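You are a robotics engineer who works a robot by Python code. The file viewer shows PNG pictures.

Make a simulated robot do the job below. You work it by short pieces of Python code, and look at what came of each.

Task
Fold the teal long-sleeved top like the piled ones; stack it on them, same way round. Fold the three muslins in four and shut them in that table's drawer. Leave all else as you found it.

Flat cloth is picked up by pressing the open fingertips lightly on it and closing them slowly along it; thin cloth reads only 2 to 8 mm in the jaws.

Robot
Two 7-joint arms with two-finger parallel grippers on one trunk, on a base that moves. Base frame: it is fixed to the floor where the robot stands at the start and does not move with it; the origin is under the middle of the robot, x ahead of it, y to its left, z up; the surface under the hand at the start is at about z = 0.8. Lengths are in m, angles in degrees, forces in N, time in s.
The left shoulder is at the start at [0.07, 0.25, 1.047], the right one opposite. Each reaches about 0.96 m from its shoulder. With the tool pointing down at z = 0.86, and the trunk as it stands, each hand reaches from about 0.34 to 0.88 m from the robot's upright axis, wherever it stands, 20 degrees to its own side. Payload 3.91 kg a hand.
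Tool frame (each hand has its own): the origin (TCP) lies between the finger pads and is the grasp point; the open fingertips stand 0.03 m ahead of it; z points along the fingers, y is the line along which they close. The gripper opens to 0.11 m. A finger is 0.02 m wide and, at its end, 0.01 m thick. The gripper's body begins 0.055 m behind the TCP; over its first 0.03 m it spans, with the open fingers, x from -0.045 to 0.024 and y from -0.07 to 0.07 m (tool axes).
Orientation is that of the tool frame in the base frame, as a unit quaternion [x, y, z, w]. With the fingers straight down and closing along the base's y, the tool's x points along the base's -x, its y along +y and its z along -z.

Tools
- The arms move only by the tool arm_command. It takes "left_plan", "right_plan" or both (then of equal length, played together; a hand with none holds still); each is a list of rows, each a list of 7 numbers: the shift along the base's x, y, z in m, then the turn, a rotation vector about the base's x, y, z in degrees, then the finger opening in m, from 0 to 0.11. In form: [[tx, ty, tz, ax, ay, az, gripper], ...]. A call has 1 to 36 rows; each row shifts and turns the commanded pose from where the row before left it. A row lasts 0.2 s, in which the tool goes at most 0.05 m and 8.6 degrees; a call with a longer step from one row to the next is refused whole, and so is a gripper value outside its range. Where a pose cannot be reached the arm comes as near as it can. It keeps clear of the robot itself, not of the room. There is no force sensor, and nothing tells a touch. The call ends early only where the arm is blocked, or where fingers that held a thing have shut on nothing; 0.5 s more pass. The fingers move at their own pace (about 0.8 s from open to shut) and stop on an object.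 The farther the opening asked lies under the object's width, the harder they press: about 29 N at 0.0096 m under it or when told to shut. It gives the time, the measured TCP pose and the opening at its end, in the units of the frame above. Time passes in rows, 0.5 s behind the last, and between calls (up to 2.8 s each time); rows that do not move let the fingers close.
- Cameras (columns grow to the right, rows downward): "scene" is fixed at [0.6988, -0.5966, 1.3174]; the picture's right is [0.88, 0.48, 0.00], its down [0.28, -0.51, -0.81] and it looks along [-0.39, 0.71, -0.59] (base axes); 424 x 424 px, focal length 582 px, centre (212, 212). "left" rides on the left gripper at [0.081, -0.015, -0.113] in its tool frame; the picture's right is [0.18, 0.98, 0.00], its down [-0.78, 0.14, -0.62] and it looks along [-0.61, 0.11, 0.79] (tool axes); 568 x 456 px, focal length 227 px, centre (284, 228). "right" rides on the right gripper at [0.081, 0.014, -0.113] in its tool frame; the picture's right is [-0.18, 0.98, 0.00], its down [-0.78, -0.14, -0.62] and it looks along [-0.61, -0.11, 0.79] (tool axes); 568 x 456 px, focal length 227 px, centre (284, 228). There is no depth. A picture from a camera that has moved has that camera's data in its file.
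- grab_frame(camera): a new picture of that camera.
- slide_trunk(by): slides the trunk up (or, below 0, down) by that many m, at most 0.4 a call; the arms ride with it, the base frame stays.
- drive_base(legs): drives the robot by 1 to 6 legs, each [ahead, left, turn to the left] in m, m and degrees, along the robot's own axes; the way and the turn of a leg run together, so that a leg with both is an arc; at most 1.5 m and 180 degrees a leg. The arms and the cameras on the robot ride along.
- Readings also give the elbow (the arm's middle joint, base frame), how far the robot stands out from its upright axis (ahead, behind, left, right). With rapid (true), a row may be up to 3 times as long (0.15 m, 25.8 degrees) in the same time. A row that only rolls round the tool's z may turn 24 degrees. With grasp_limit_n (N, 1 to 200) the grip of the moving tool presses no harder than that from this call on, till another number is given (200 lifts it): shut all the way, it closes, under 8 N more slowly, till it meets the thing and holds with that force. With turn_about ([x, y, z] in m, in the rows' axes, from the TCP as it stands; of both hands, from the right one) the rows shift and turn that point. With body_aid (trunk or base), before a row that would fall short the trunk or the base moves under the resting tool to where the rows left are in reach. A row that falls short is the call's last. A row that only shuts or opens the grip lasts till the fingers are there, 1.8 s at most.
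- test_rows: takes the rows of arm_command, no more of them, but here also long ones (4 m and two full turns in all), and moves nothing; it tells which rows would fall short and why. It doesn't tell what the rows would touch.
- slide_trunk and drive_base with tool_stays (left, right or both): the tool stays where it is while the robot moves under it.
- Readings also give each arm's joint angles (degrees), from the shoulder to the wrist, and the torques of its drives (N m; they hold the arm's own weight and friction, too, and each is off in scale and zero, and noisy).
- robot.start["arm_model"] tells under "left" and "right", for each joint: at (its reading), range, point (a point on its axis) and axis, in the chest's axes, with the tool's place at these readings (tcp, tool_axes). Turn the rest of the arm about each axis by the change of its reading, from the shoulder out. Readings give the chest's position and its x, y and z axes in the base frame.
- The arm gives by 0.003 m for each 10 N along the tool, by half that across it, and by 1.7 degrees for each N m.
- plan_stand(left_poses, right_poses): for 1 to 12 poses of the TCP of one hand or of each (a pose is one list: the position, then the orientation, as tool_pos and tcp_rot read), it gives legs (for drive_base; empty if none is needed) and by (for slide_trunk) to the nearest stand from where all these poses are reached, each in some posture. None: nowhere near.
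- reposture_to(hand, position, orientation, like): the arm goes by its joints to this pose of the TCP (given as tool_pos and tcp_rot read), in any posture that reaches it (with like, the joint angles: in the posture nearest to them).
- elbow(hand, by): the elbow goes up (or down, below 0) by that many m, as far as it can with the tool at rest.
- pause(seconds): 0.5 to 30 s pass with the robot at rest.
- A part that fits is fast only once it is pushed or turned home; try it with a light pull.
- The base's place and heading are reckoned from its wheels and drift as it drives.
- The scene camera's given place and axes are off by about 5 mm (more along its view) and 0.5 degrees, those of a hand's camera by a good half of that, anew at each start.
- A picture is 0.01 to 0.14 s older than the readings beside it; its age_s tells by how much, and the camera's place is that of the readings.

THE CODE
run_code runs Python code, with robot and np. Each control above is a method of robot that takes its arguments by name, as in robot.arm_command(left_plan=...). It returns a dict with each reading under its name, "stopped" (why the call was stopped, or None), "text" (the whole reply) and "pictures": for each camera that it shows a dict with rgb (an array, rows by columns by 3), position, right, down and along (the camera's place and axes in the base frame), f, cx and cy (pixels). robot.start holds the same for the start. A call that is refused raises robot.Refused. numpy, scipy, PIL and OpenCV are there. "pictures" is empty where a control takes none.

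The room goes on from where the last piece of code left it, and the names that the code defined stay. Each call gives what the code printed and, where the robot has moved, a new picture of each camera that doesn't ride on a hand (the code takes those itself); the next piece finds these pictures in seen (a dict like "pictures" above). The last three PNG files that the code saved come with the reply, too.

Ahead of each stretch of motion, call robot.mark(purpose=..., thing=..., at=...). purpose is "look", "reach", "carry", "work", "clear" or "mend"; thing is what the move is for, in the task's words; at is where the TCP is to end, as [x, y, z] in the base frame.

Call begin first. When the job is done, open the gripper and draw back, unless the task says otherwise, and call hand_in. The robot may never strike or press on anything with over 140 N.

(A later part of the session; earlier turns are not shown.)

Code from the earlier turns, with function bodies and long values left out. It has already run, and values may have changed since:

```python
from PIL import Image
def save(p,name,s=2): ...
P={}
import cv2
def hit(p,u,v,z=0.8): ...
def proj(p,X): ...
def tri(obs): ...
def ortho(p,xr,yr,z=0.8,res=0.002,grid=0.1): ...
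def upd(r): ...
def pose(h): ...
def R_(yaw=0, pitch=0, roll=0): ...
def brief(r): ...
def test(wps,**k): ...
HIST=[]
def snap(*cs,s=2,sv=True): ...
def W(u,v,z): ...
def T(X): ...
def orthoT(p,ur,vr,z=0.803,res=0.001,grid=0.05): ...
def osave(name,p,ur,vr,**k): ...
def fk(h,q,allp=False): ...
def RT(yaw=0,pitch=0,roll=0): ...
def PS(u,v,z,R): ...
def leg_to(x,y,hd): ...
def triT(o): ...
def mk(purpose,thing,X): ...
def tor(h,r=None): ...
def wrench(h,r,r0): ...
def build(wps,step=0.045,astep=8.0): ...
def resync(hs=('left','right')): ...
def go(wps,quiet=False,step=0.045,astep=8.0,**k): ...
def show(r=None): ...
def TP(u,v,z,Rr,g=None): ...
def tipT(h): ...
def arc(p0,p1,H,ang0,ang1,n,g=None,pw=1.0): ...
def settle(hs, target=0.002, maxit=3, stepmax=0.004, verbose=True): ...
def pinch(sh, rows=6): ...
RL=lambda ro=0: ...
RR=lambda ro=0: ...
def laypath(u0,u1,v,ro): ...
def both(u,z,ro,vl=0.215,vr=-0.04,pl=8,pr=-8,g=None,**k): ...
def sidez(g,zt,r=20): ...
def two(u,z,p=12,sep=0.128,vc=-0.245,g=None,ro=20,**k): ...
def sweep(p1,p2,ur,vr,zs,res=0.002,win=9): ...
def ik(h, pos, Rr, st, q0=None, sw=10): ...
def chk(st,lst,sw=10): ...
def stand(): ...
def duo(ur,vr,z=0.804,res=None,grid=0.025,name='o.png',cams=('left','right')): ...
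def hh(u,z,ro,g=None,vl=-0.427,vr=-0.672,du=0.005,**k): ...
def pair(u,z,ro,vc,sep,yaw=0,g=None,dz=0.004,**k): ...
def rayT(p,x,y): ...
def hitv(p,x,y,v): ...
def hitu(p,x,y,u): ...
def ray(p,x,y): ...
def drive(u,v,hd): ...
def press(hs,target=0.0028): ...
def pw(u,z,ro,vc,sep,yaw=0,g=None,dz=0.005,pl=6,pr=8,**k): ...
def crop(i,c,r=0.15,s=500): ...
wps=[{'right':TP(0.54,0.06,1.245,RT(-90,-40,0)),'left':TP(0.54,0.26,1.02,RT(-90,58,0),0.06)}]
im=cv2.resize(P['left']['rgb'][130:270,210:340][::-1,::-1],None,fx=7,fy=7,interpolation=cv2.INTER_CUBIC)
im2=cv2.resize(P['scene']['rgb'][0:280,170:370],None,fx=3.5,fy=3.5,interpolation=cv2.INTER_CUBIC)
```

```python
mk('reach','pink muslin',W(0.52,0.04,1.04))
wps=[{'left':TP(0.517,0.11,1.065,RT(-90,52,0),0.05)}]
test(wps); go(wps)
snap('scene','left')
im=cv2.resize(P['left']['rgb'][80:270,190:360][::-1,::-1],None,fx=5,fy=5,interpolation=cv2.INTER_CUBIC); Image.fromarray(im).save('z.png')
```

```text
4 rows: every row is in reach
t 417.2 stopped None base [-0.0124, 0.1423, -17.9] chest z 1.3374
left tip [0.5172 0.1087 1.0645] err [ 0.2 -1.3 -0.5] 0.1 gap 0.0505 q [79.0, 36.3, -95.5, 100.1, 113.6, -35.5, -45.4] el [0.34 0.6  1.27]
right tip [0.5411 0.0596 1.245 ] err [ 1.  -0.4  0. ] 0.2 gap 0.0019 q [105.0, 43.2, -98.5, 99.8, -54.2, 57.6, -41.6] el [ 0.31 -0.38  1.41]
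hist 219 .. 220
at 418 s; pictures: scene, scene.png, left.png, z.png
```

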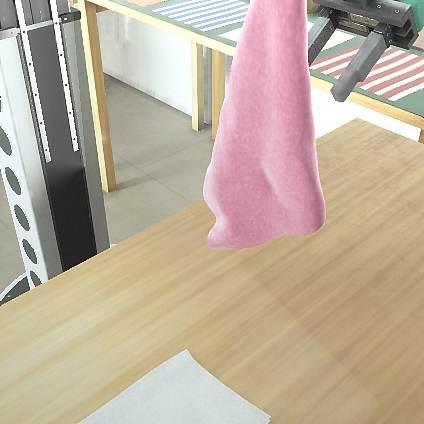

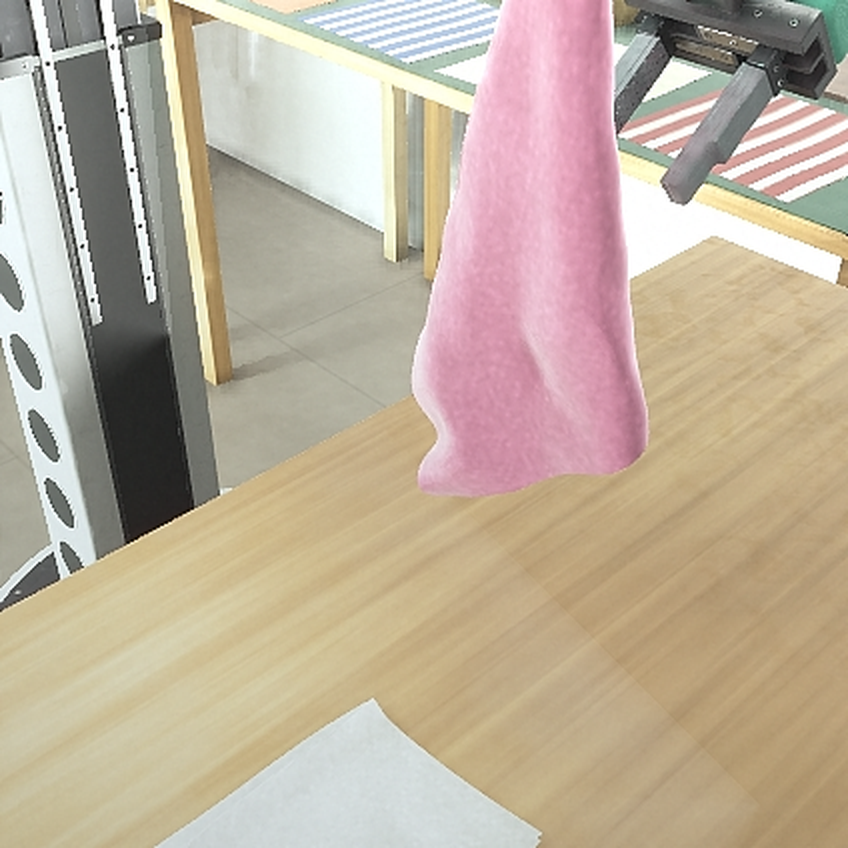

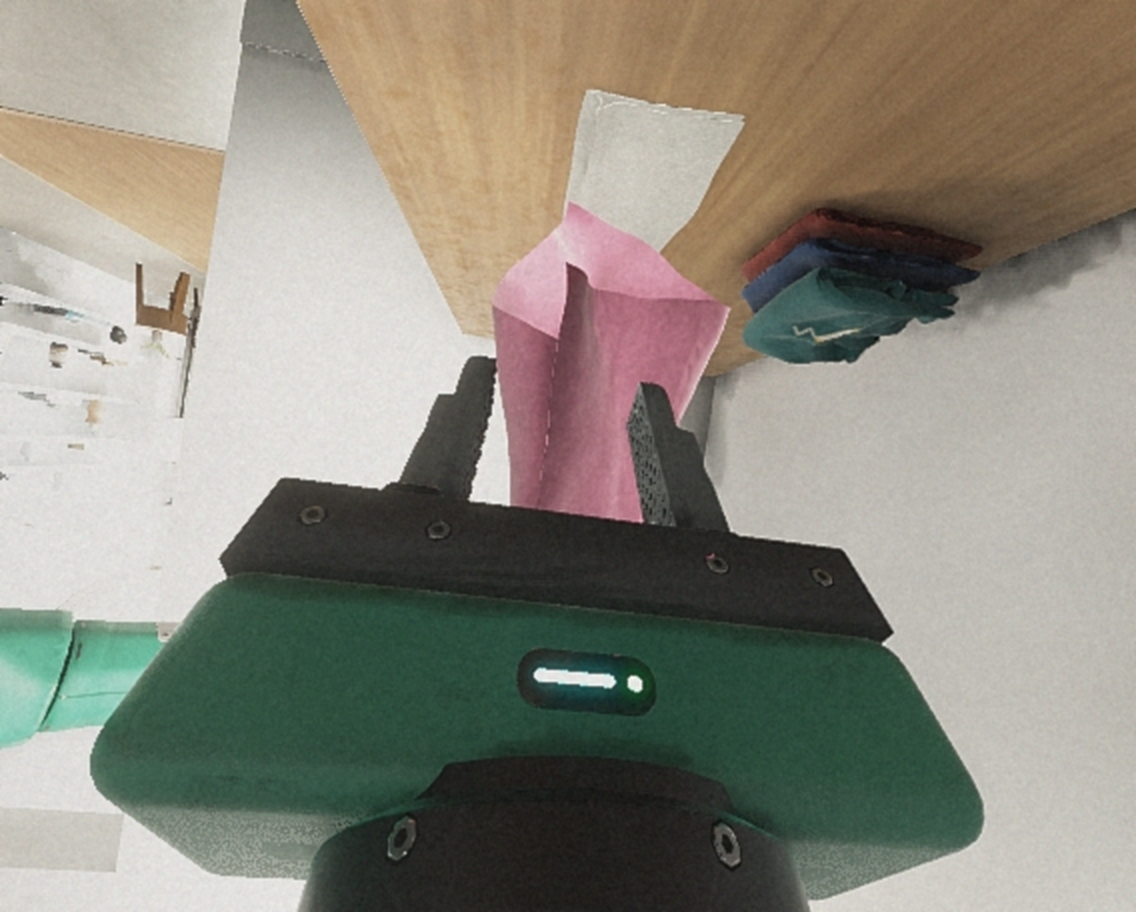

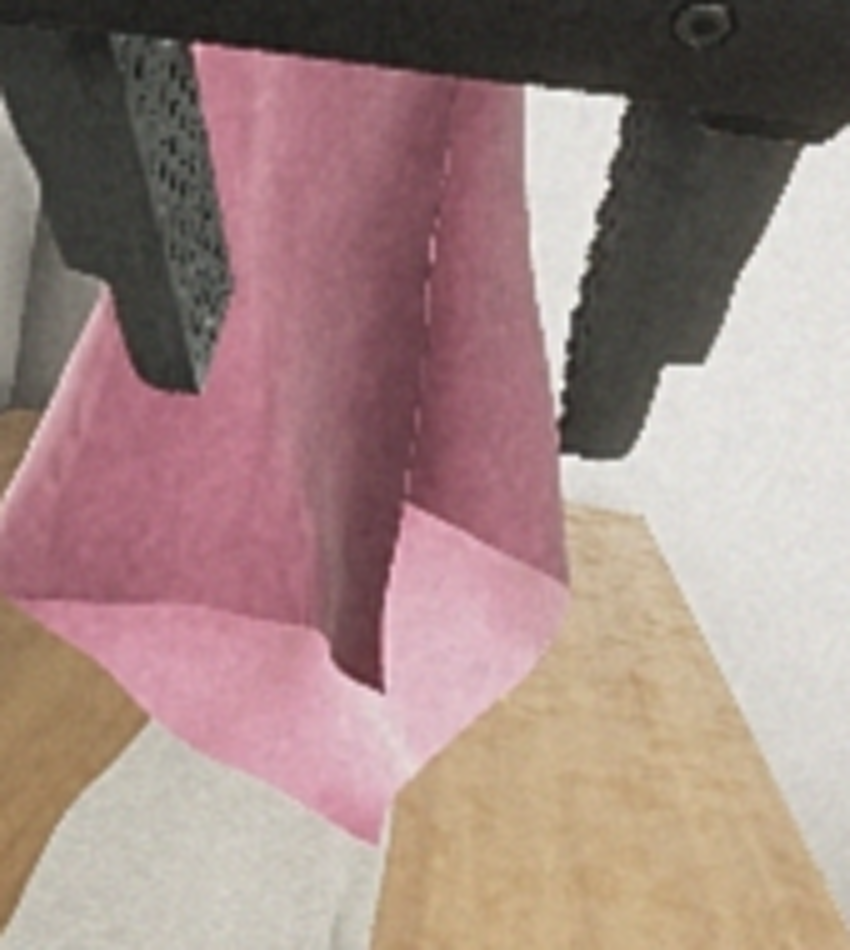

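```python
A,B=HIST[217][1],HIST[220][1]
for nm,a,b in [('corner',(515,408),(558,338)),('notch',(520,372),(566,262)),('far end',(622,375),(728,307)),('lowest',(520,286),(569,203)),('near end',(478,385),(493,303))]:
    print(nm,triT([(A,a[0]/2,a[1]/2),(B,b[0]/2,b[1]/2)]))
snap('scene','left')
d=np.abs(P['left']['rgb'].astype(int)-B['rgb'].astype(int)).mean(-1); print(d.mean(), (d>25).sum())
```

```text
corner (array([0.5164, 0.0486, 1.0304]), [array([-1.2, -0.5]), array([2. , 0.9])])
notch (array([0.5154, 0.0709, 1.0024]), [array([-2.2, -0.8]), array([3.7, 1.5])])
far end (array([0.6078, 0.0249, 0.989 ]), [array([0.5, 0.4]), array([-0.8, -0.7])])
lowest (array([ 0.5091, -0.0346,  0.9153]), [array([1.9, 0.9]), array([-2.6, -1.4])])
near end (array([0.483 , 0.0431, 1.0169]), [array([-1.8, -0.3]), array([2.9, 0.7])])
hist 221 .. 222
4.5387915945968205 634
at 418 s; pictures: scene.png, left.png
```

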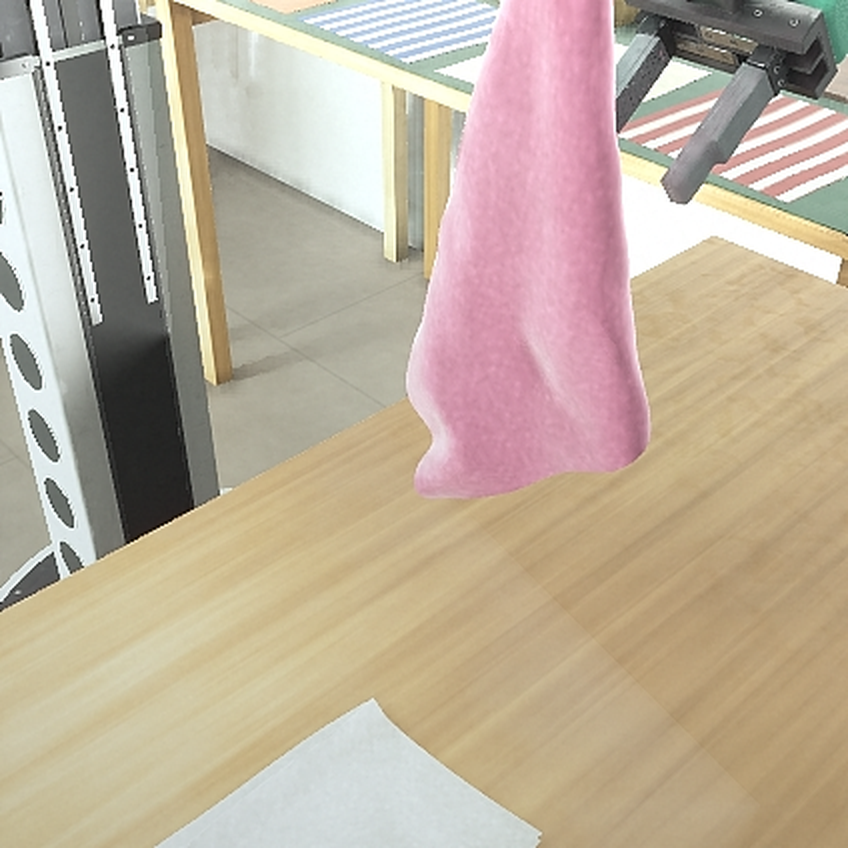

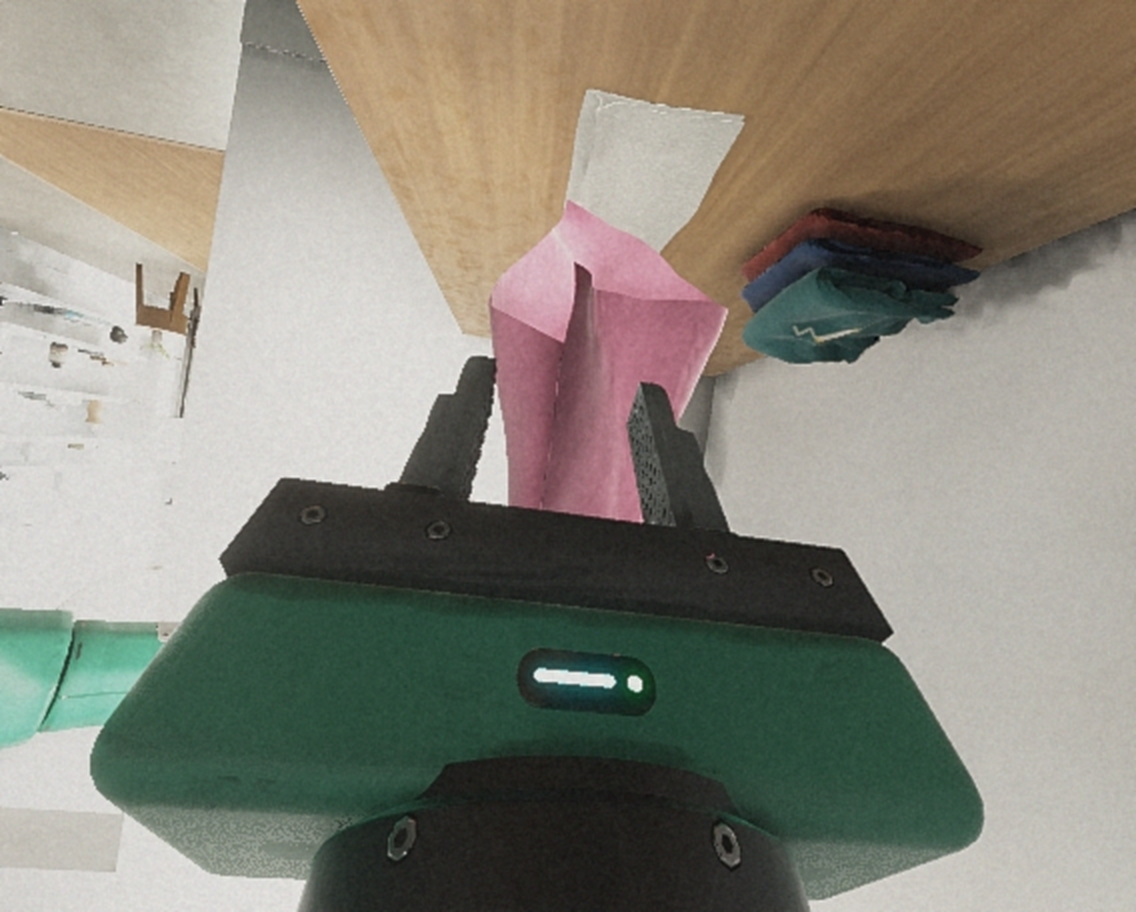

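```python
Rq=RT(-90,52,0); axq=T(Rq.apply([0,0,1])); tq=np.array([0.515,0.058,1.001])
go([{'left':TP(*(tq-0.045*axq),Rq,0.046),'n':2},{'left':TP(*tq,Rq,0.046),'n':3}])
snap('left'); save(P['left'],'l0.png',2)
pinch({'left':(0,0,0)},rows=5)
snap('scene','left')
```

```text
t 420.2 stopped None base [-0.0124, 0.1423, -17.9] chest z 1.3365
left tip [0.515  0.0574 1.001 ] err [ 0.1 -0.6  0. ] 0.1 gap 0.0475 q [74.4, 28.4, -98.4, 93.9, 109.9, -30.2, -45.1] el [0.36 0.56 1.24]
right tip [0.5411 0.0596 1.245 ] err [ 1.  -0.4  0. ] 0.2 gap 0.0019 q [105.0, 43.2, -98.5, 99.8, -54.2, 57.7, -41.5] el [ 0.31 -0.38  1.41]
hist 223 .. 223
t 426.7 stopped None base [-0.0124, 0.1423, -17.9] chest z 1.3365
left tip [0.5151 0.0572 1.0013] err [ 0.1 -0.7  0.1] 0.3 gap 0.0017 q [74.1, 28.4, -98.1, 93.8, 109.9, -30.2, -45.4] el [0.36 0.56 1.24]
right tip [0.5411 0.0597 1.245 ] err [ 1.  -0.3  0. ] 0.2 gap 0.0019 q [105.0, 43.2, -98.5, 99.8, -54.2, 57.7, -41.5] el [ 0.31 -0.38  1.41]
hist 224 .. 225
at 427 s; pictures: scene, l0.png, scene.png, left.png
```

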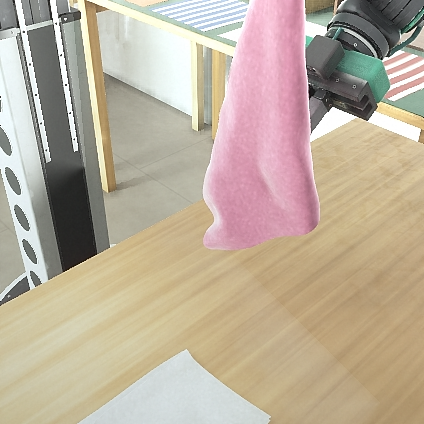

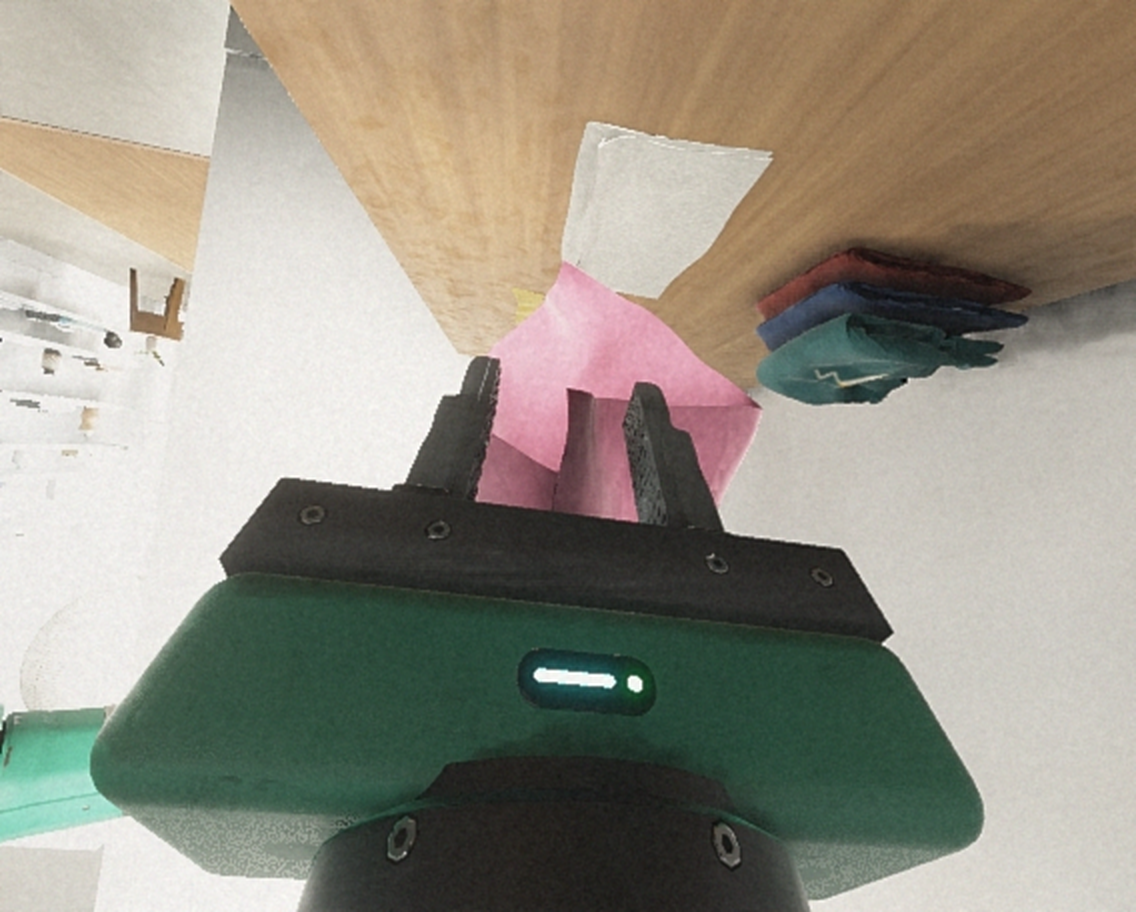

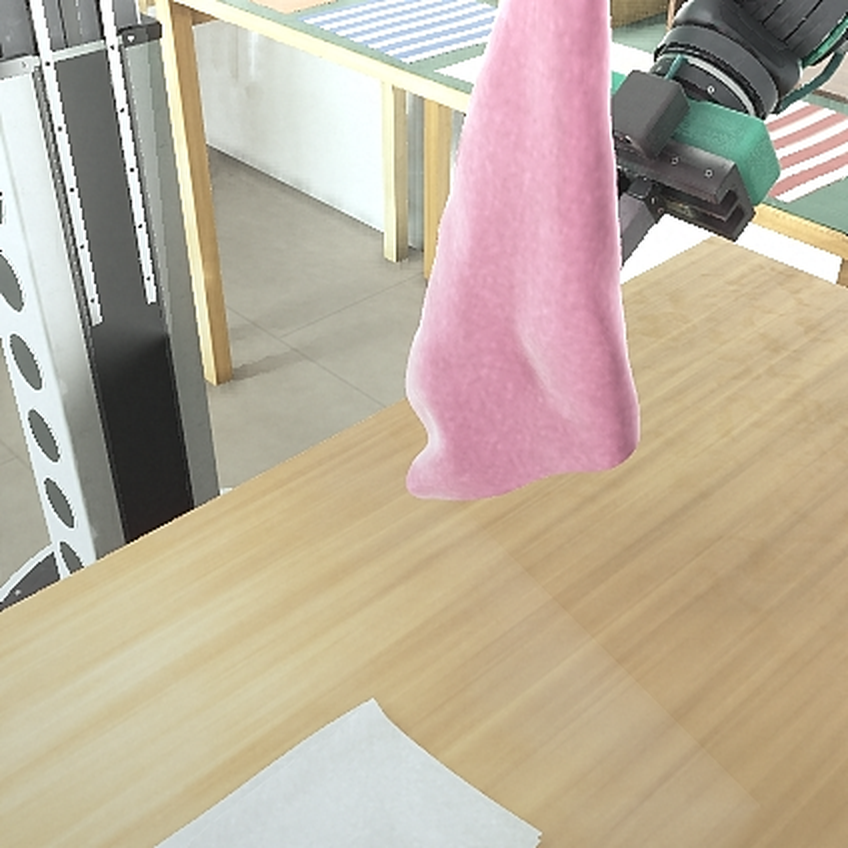

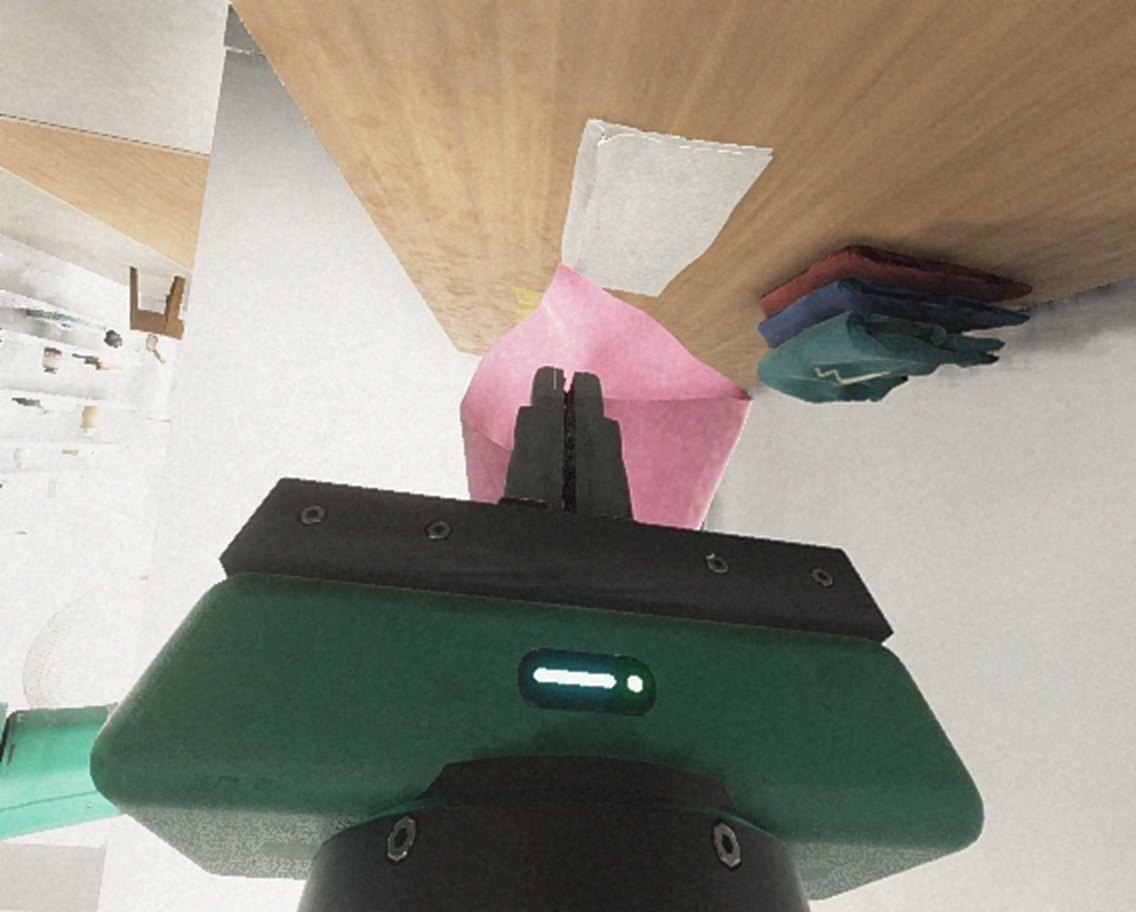

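```python
mk('work','pink muslin',W(0.58,0.28,1.16))
wps=[{'left':TP(0.54,0.20,1.04,RT(-90,48,0)),'right':TP(0.55,0.05,1.225,RT(-90,-40,0)),'n':4},
     {'left':TP(0.58,0.295,1.14,RT(-90,35,0)),'right':TP(0.58,0.05,1.165,RT(-90,-35,0)),'n':4}]
test(wps); go(wps)
snap('left','right','scene')
```

```text
8 rows: every row is in reach
t 428.8 stopped None base [-0.0124, 0.1423, -17.9] chest z 1.3363
left tip [0.579  0.2923 1.1412] err [-0.9 -2.4  1. ] 0.7 gap 0.0017 q [91.9, 47.7, -94.7, 92.6, 118.8, -62.8, -53.2] el [0.3  0.67 1.34]
right tip [0.5809 0.0552 1.1646] err [ 1.   5.  -0.6] 0.5 gap 0.0021 q [99.8, 38.8, -102.6, 92.4, -57.5, 56.4, -46.7] el [ 0.33 -0.35  1.39]
hist 226 .. 228
at 431 s; pictures: scene, left.png, right.png, scene.png
```

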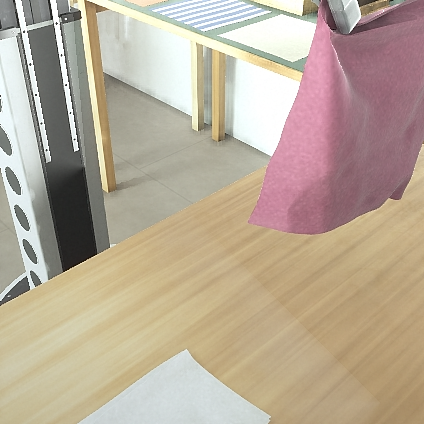

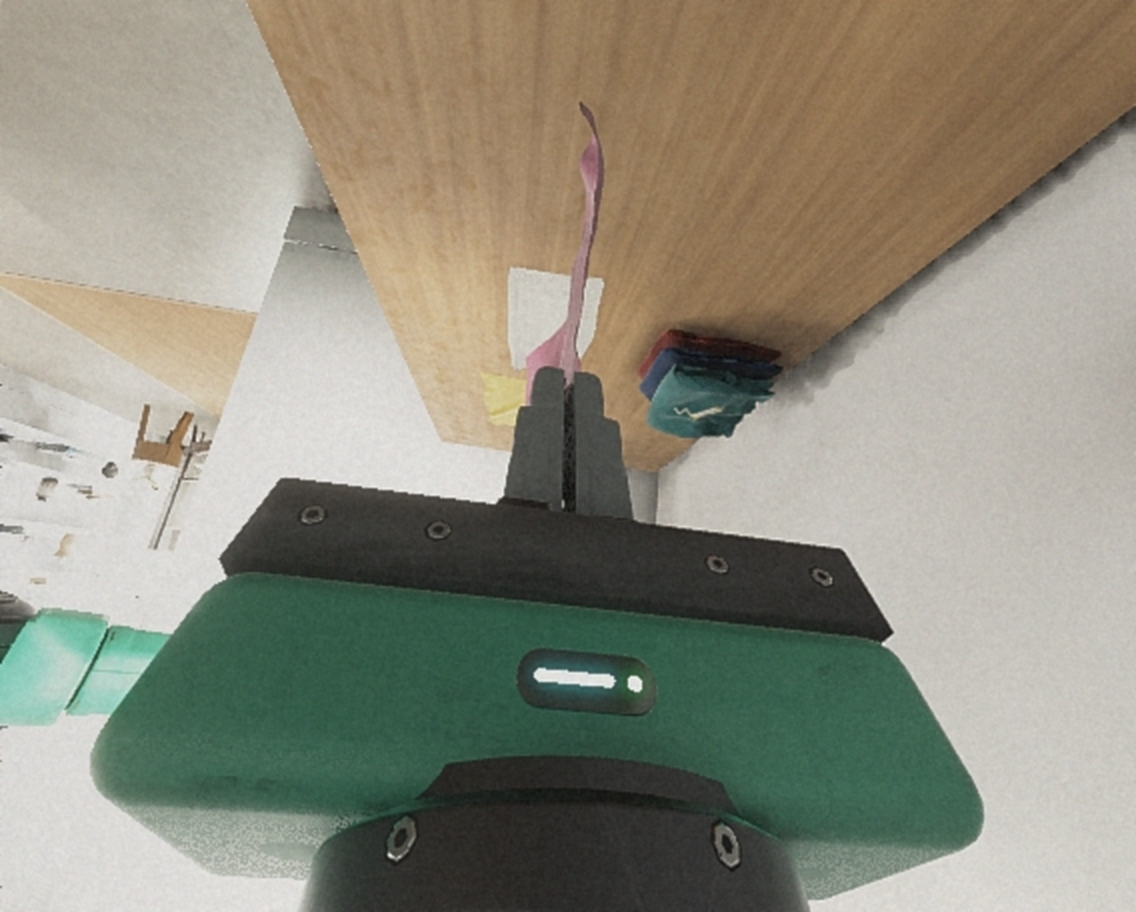

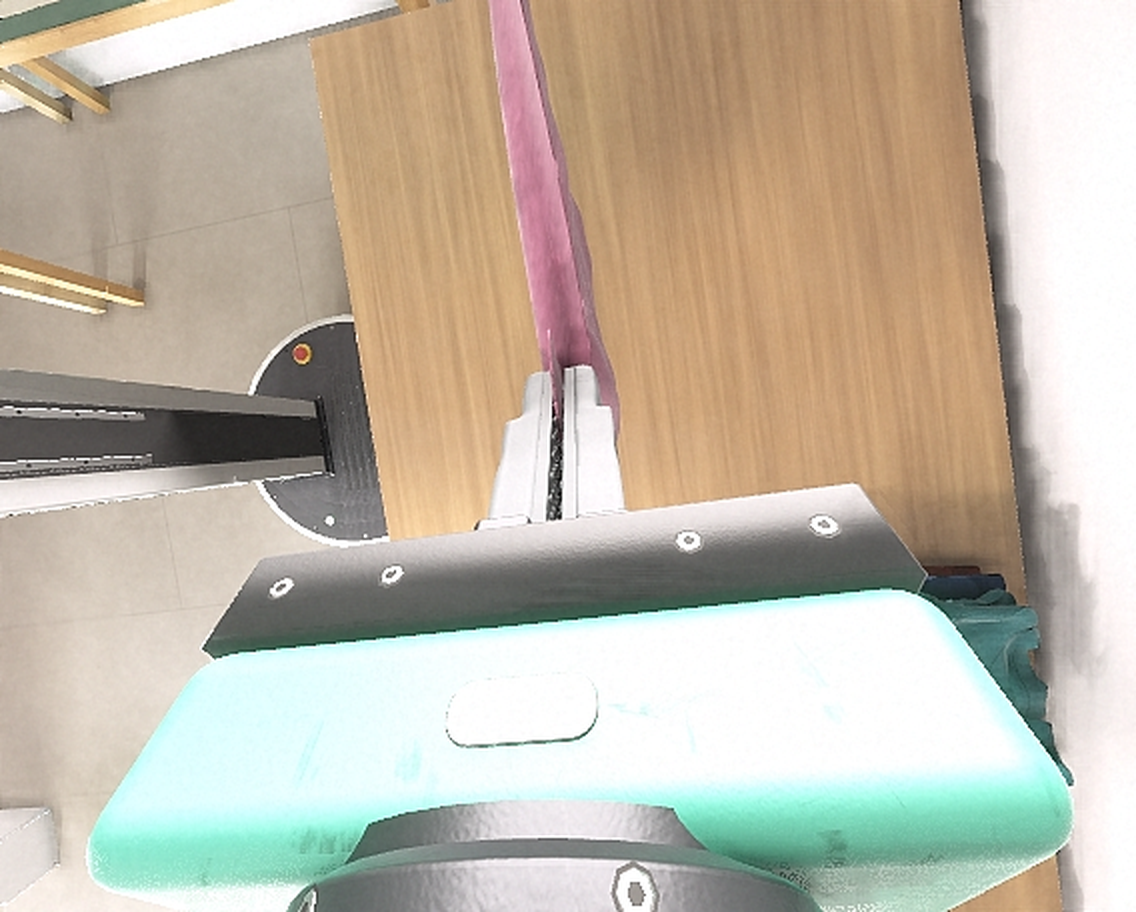

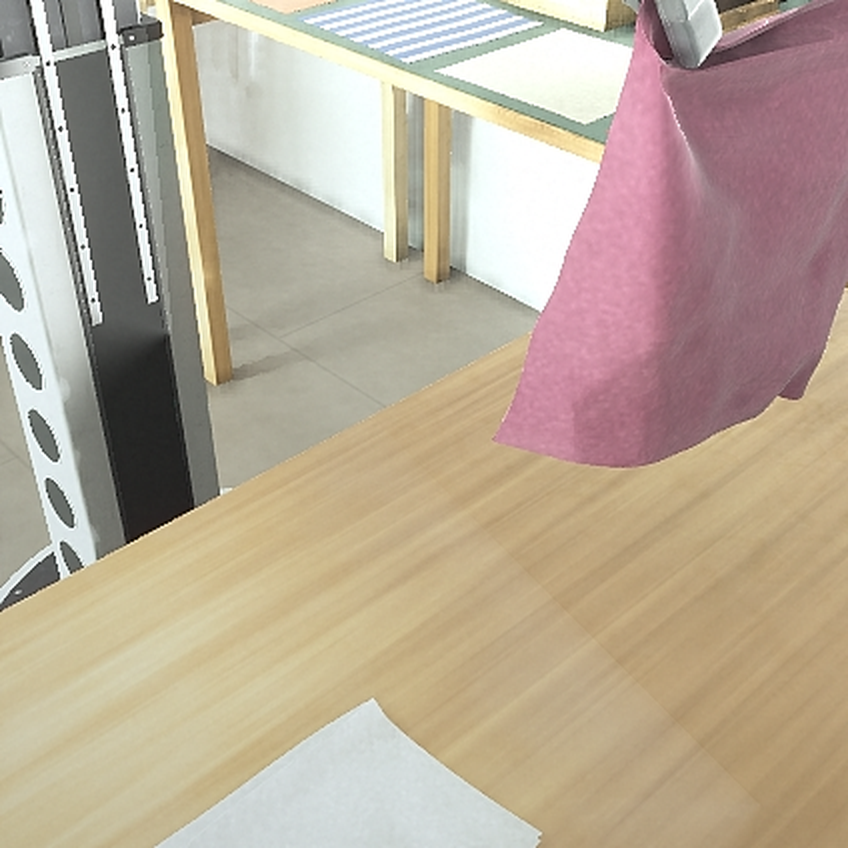

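```python
print(triT([(P['left'],582/2,103/2),(P['scene'],800/2,398/2)]),triT([(P['left'],527/2,360/2),(P['scene'],494/2,441/2)]))
def pk(u,z,ro,pl,g=None,dzr=0.015,dur=0,**k):
    w={'left':TP(u,0.289,z,RT(-90,pl,ro),g),'right':TP(u+dur,0.058,z+dzr,RT(-90,-35,ro),g)}; w.update(k); return w
wps=[pk(0.715,1.10,5,32,n=4),pk(0.70,1.05,10,30,n=2),pk(0.645,0.995,16,28,dzr=0.012,dur=-0.003,n=3),pk(0.57,0.925,24,25,dzr=0.008,dur=-0.008,n=4),pk(0.50,0.868,30,22,dzr=0.004,dur=-0.012,n=3),pk(0.455,0.842,35,20,dzr=0.004,dur=-0.014,n=2)]
chk(stand(),[(str(i),h,wps[i][h]) for i in (0,5) for h in ['left','right']])
test(wps); go(wps)
snap('left','right','scene')
```

```text
(array([0.5743, 0.226 , 0.9061]), [array([ 1.2, -0.3]), array([-1.3, -0.6])]) (array([ 0.5506, -0.0143,  0.9746]), [array([-3.8,  1.8]), array([7.2, 6.2])])
0          left  err 0.000 margin  39(J5) q [  91   30 -101   59  125  -64  -72] el [0.37 0.56 1.34] sw 10 wr [0.7  0.41 1.29]
0          right err 0.000 margin  46(J3) q [  92   24 -101   59  -53   60  -67] el [ 0.39 -0.26  1.34] sw 10 wr [ 0.7  -0.07  1.29]
5          left  err 0.000 margin  31(J4) q [  60   49 -109  113    9  -40    9] el [0.25 0.67 1.19] sw 10 wr [0.34 0.36 1.01]
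5          right err 0.000 margin   0(J5) q [  41   46  -88  110 -164   30  -10] el [ 0.21 -0.39  1.12] sw -8 wr [ 0.34 -0.07  0.99]
18 rows: every row is in reach
t 435.0 stopped None base [-0.0124, 0.1423, -17.9] chest z 1.3361
left tip [0.4551 0.2895 0.8428] err [0.1 0.5 0.8] 0.0 gap 0.0017 q [52.6, 50.9, -99.7, 113.6, 10.7, -41.7, 1.1] el [0.22 0.68 1.17]
right tip [0.441  0.0583 0.8464] err [-0.1  0.2  0.3] 0.4 gap 0.0019 q [39.6, 46.4, -85.5, 110.7, -164.4, 30.2, -11.7] el [ 0.2  -0.39  1.11]
hist 229 .. 231
at 435 s; pictures: scene, left.png, right.png, scene.png
```

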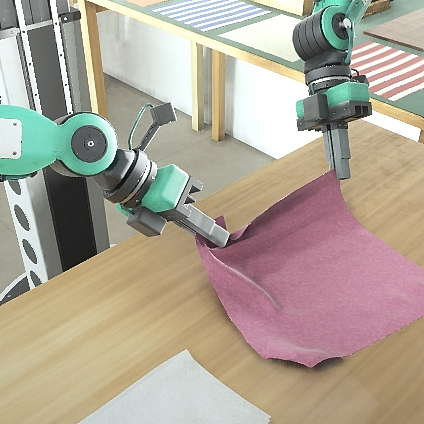

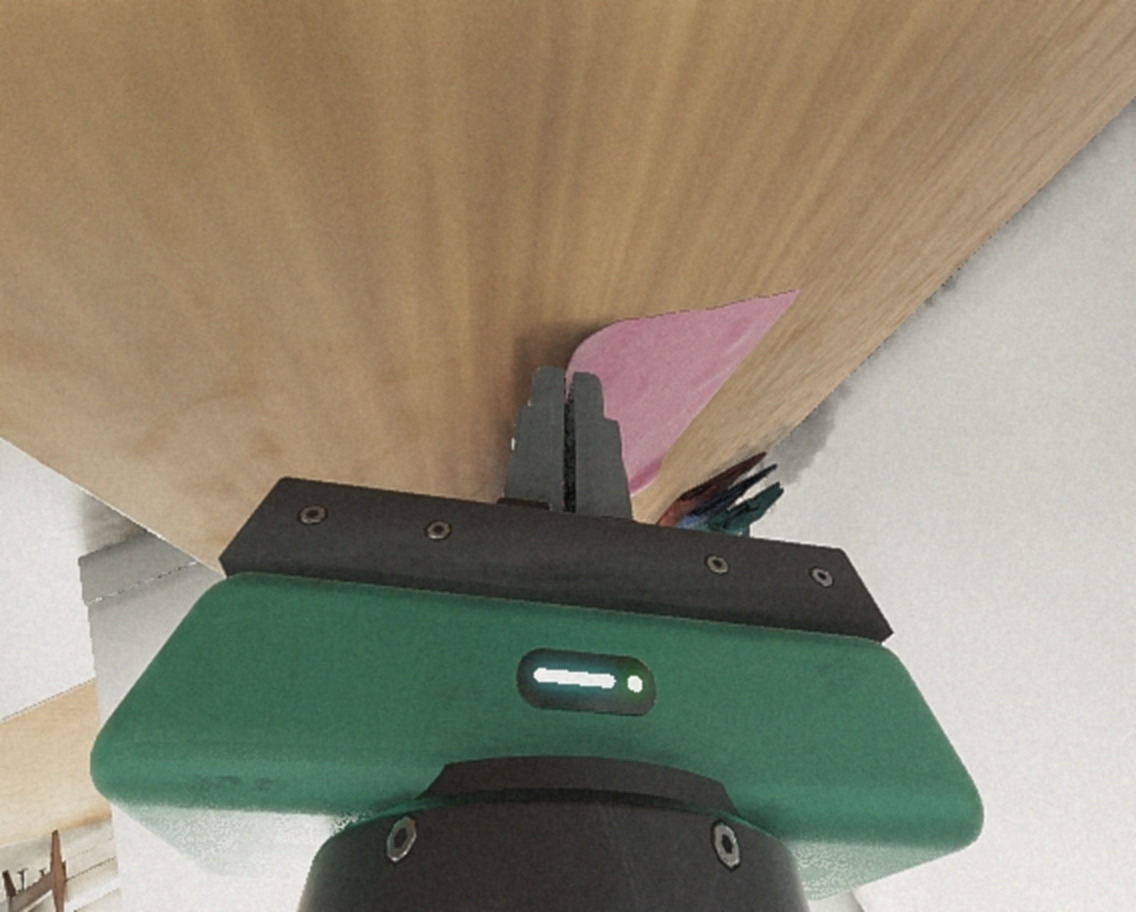

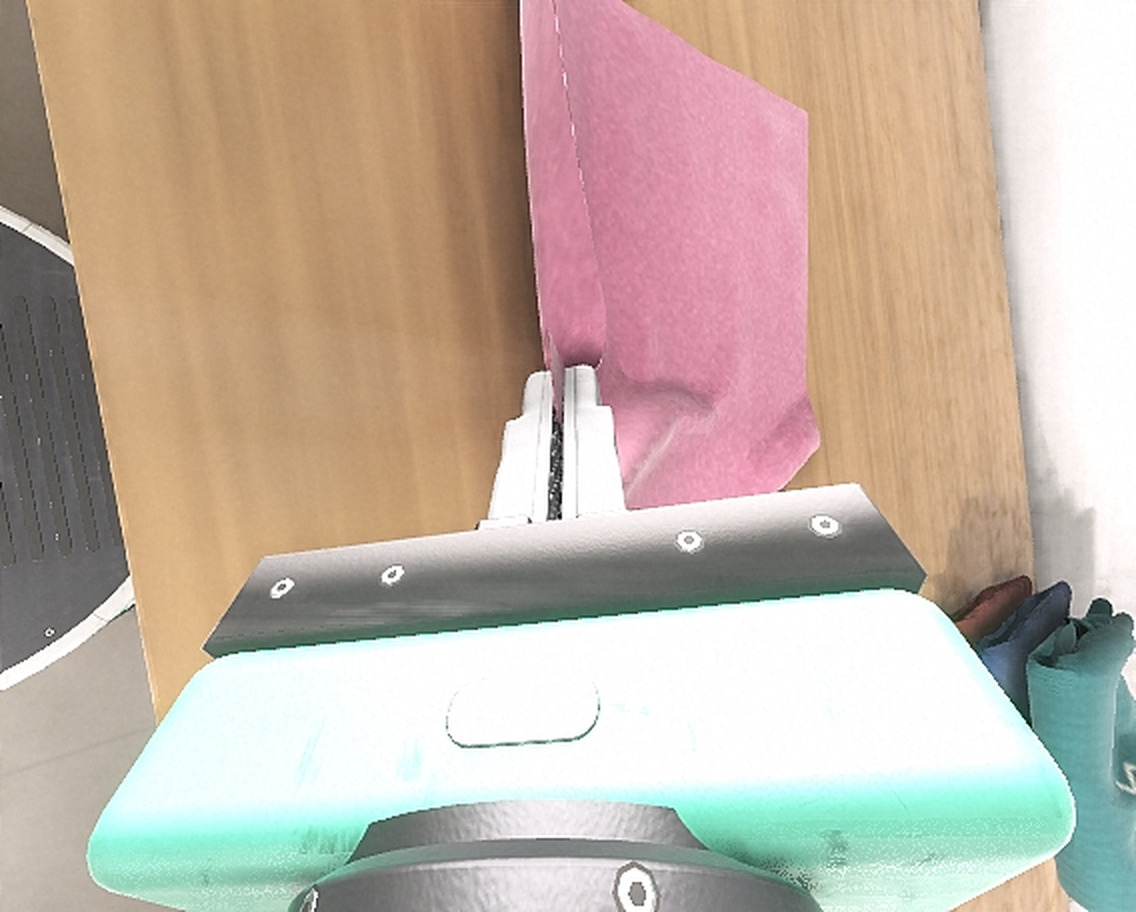

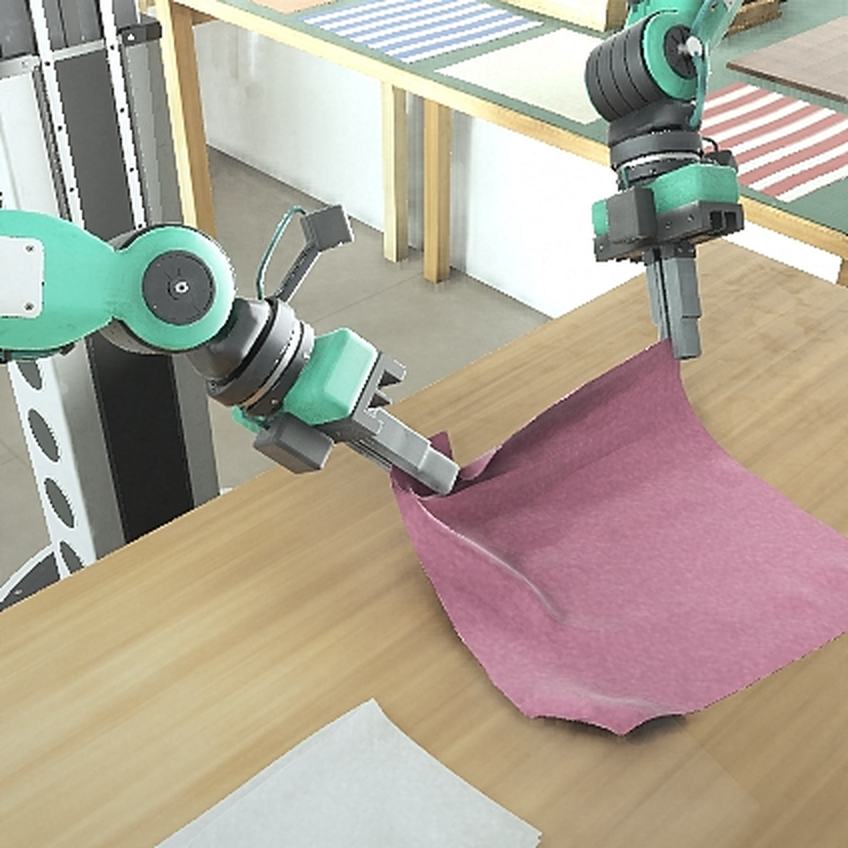

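```python
mk('clear','pink muslin',W(0.55,0.04,0.95))
wps=[{'left':TP(0.45,0.289,0.842,RT(-90,20,33),0.02),'right':TP(0.437,0.052,0.848,RT(-90,-32,30),0.022),'n':2},
     {'left':TP(0.415,0.292,0.842,RT(-90,16,26),0.022),'right':TP(0.41,0.015,0.852,RT(-90,-24,22),0.026),'n':2},
     {'left':TP(0.42,0.30,0.89,RT(-90,8,14),0.03),'right':TP(0.41,-0.005,0.90,RT(-90,-14,12),0.035),'n':2},
     {'left':TP(0.55,0.29,0.94,RT(-90,-5,0),0.06),'right':TP(0.54,0.03,0.94,RT(-90,-10,0),0.06)}]
chk(stand(),[(str(i),h,wps[i][h]) for i in (1,2,3) for h in ['right']])
test(wps); go(wps)
snap('left','right','scene')
duo((0.36,0.76),(-0.06,0.36),grid=0.05,cams=('scene','right'))
```

```text
1          right err 0.000 margin  12(J5) q [  65   47 -112  116 -152   39    3] el [ 0.27 -0.4   1.21] sw 10 wr [ 0.33 -0.07  1.04]
2          right err 0.000 margin  25(J4) q [  75   46 -112  119 -128   53   -5] el [ 0.29 -0.39  1.26] sw 10 wr [ 0.37 -0.06  1.11]
3          right err 0.000 margin  41(J3) q [  82   31 -106   91  -92   62  -30] el [ 0.36 -0.31  1.28] sw 10 wr [ 0.54 -0.01  1.16]
10 rows: every row is in reach
t 438.5 stopped None base [-0.0124, 0.1423, -17.9] chest z 1.3367
left tip [0.5511 0.2891 0.9399] err [ 1.1 -0.8 -0.1] 0.3 gap 0.0599 q [78.9, 31.1, -100.3, 90.3, 77.6, -78.4, -28.2] el [0.36 0.57 1.27]
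right tip [0.5412 0.0291 0.9398] err [ 1.1 -1.  -0.2] 0.4 gap 0.0599 q [66.8, 33.0, -83.9, 92.7, -104.8, 75.4, -30.9] el [ 0.33 -0.32  1.2 ]
hist 232 .. 234
at 438 s; pictures: scene, right.png, scene.png, o.png
```

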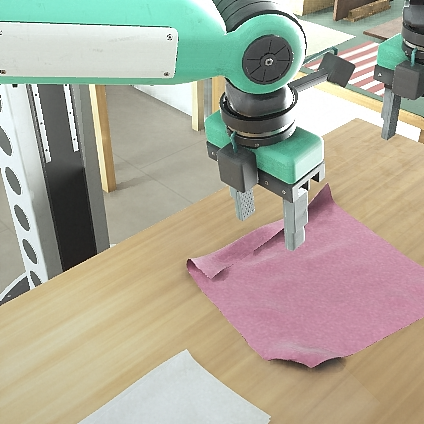

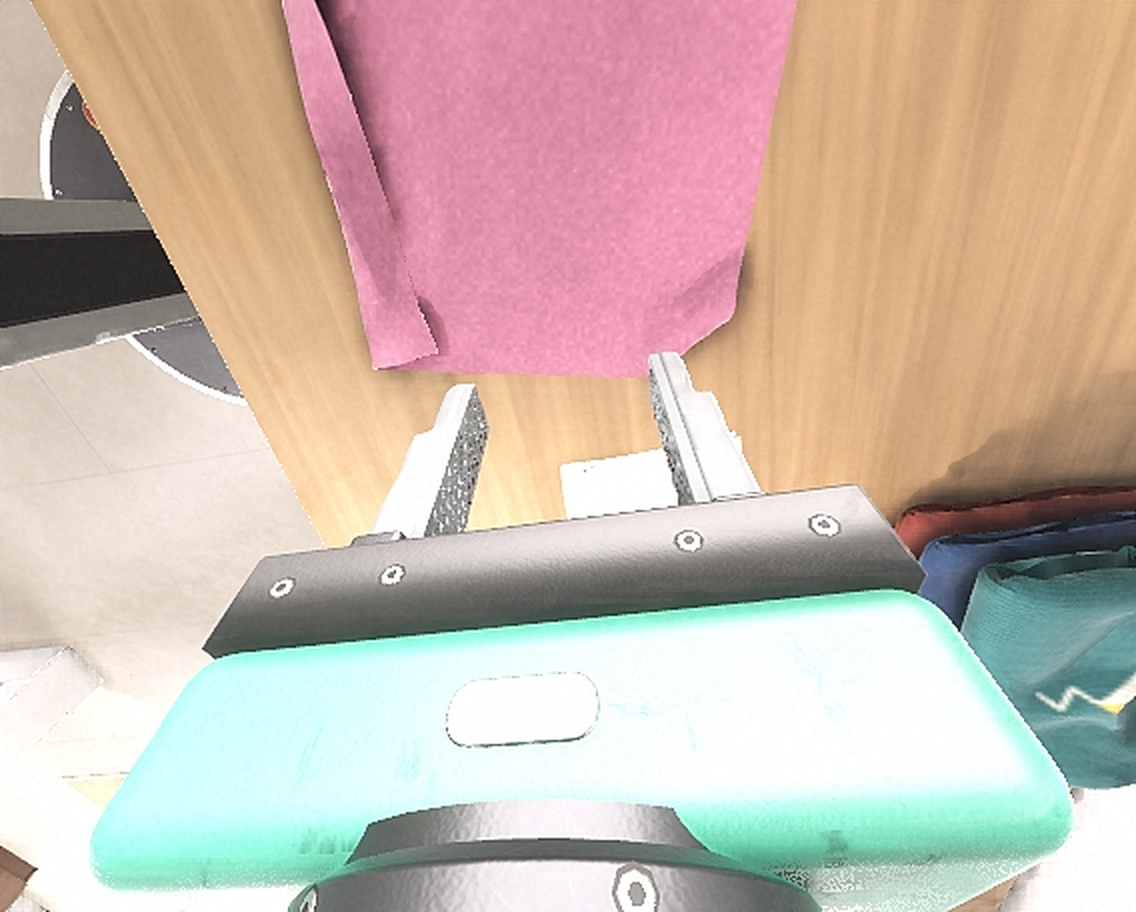

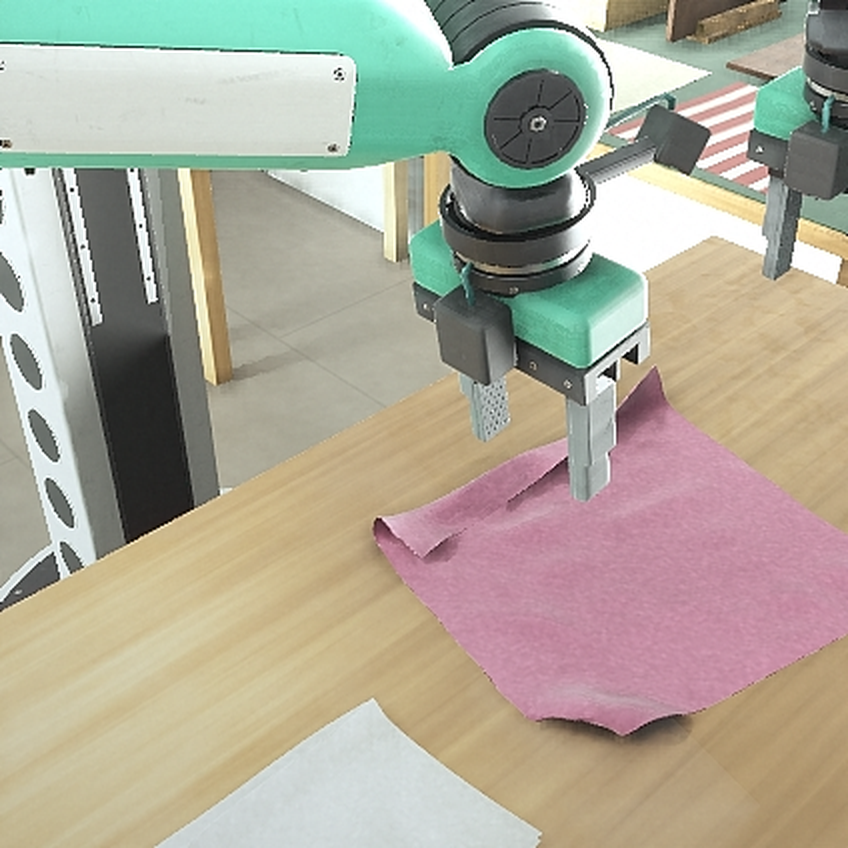

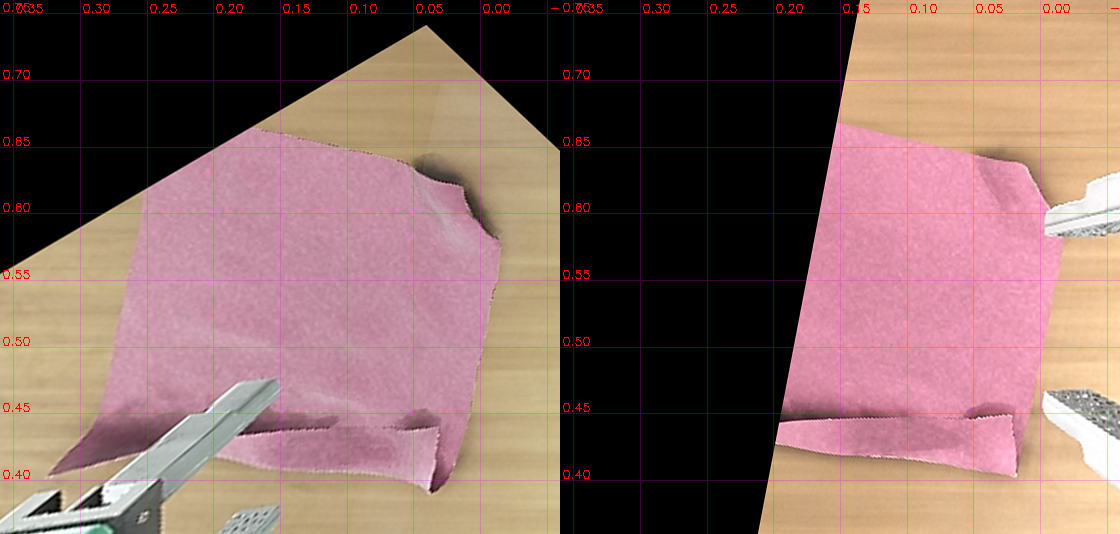

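```python
save(P['left'],'left.png',2)
duo((0.36,0.76),(-0.06,0.36),grid=0.025,cams=('left','right'))
```

```text
at 438 s; pictures: left.png, o.png
```

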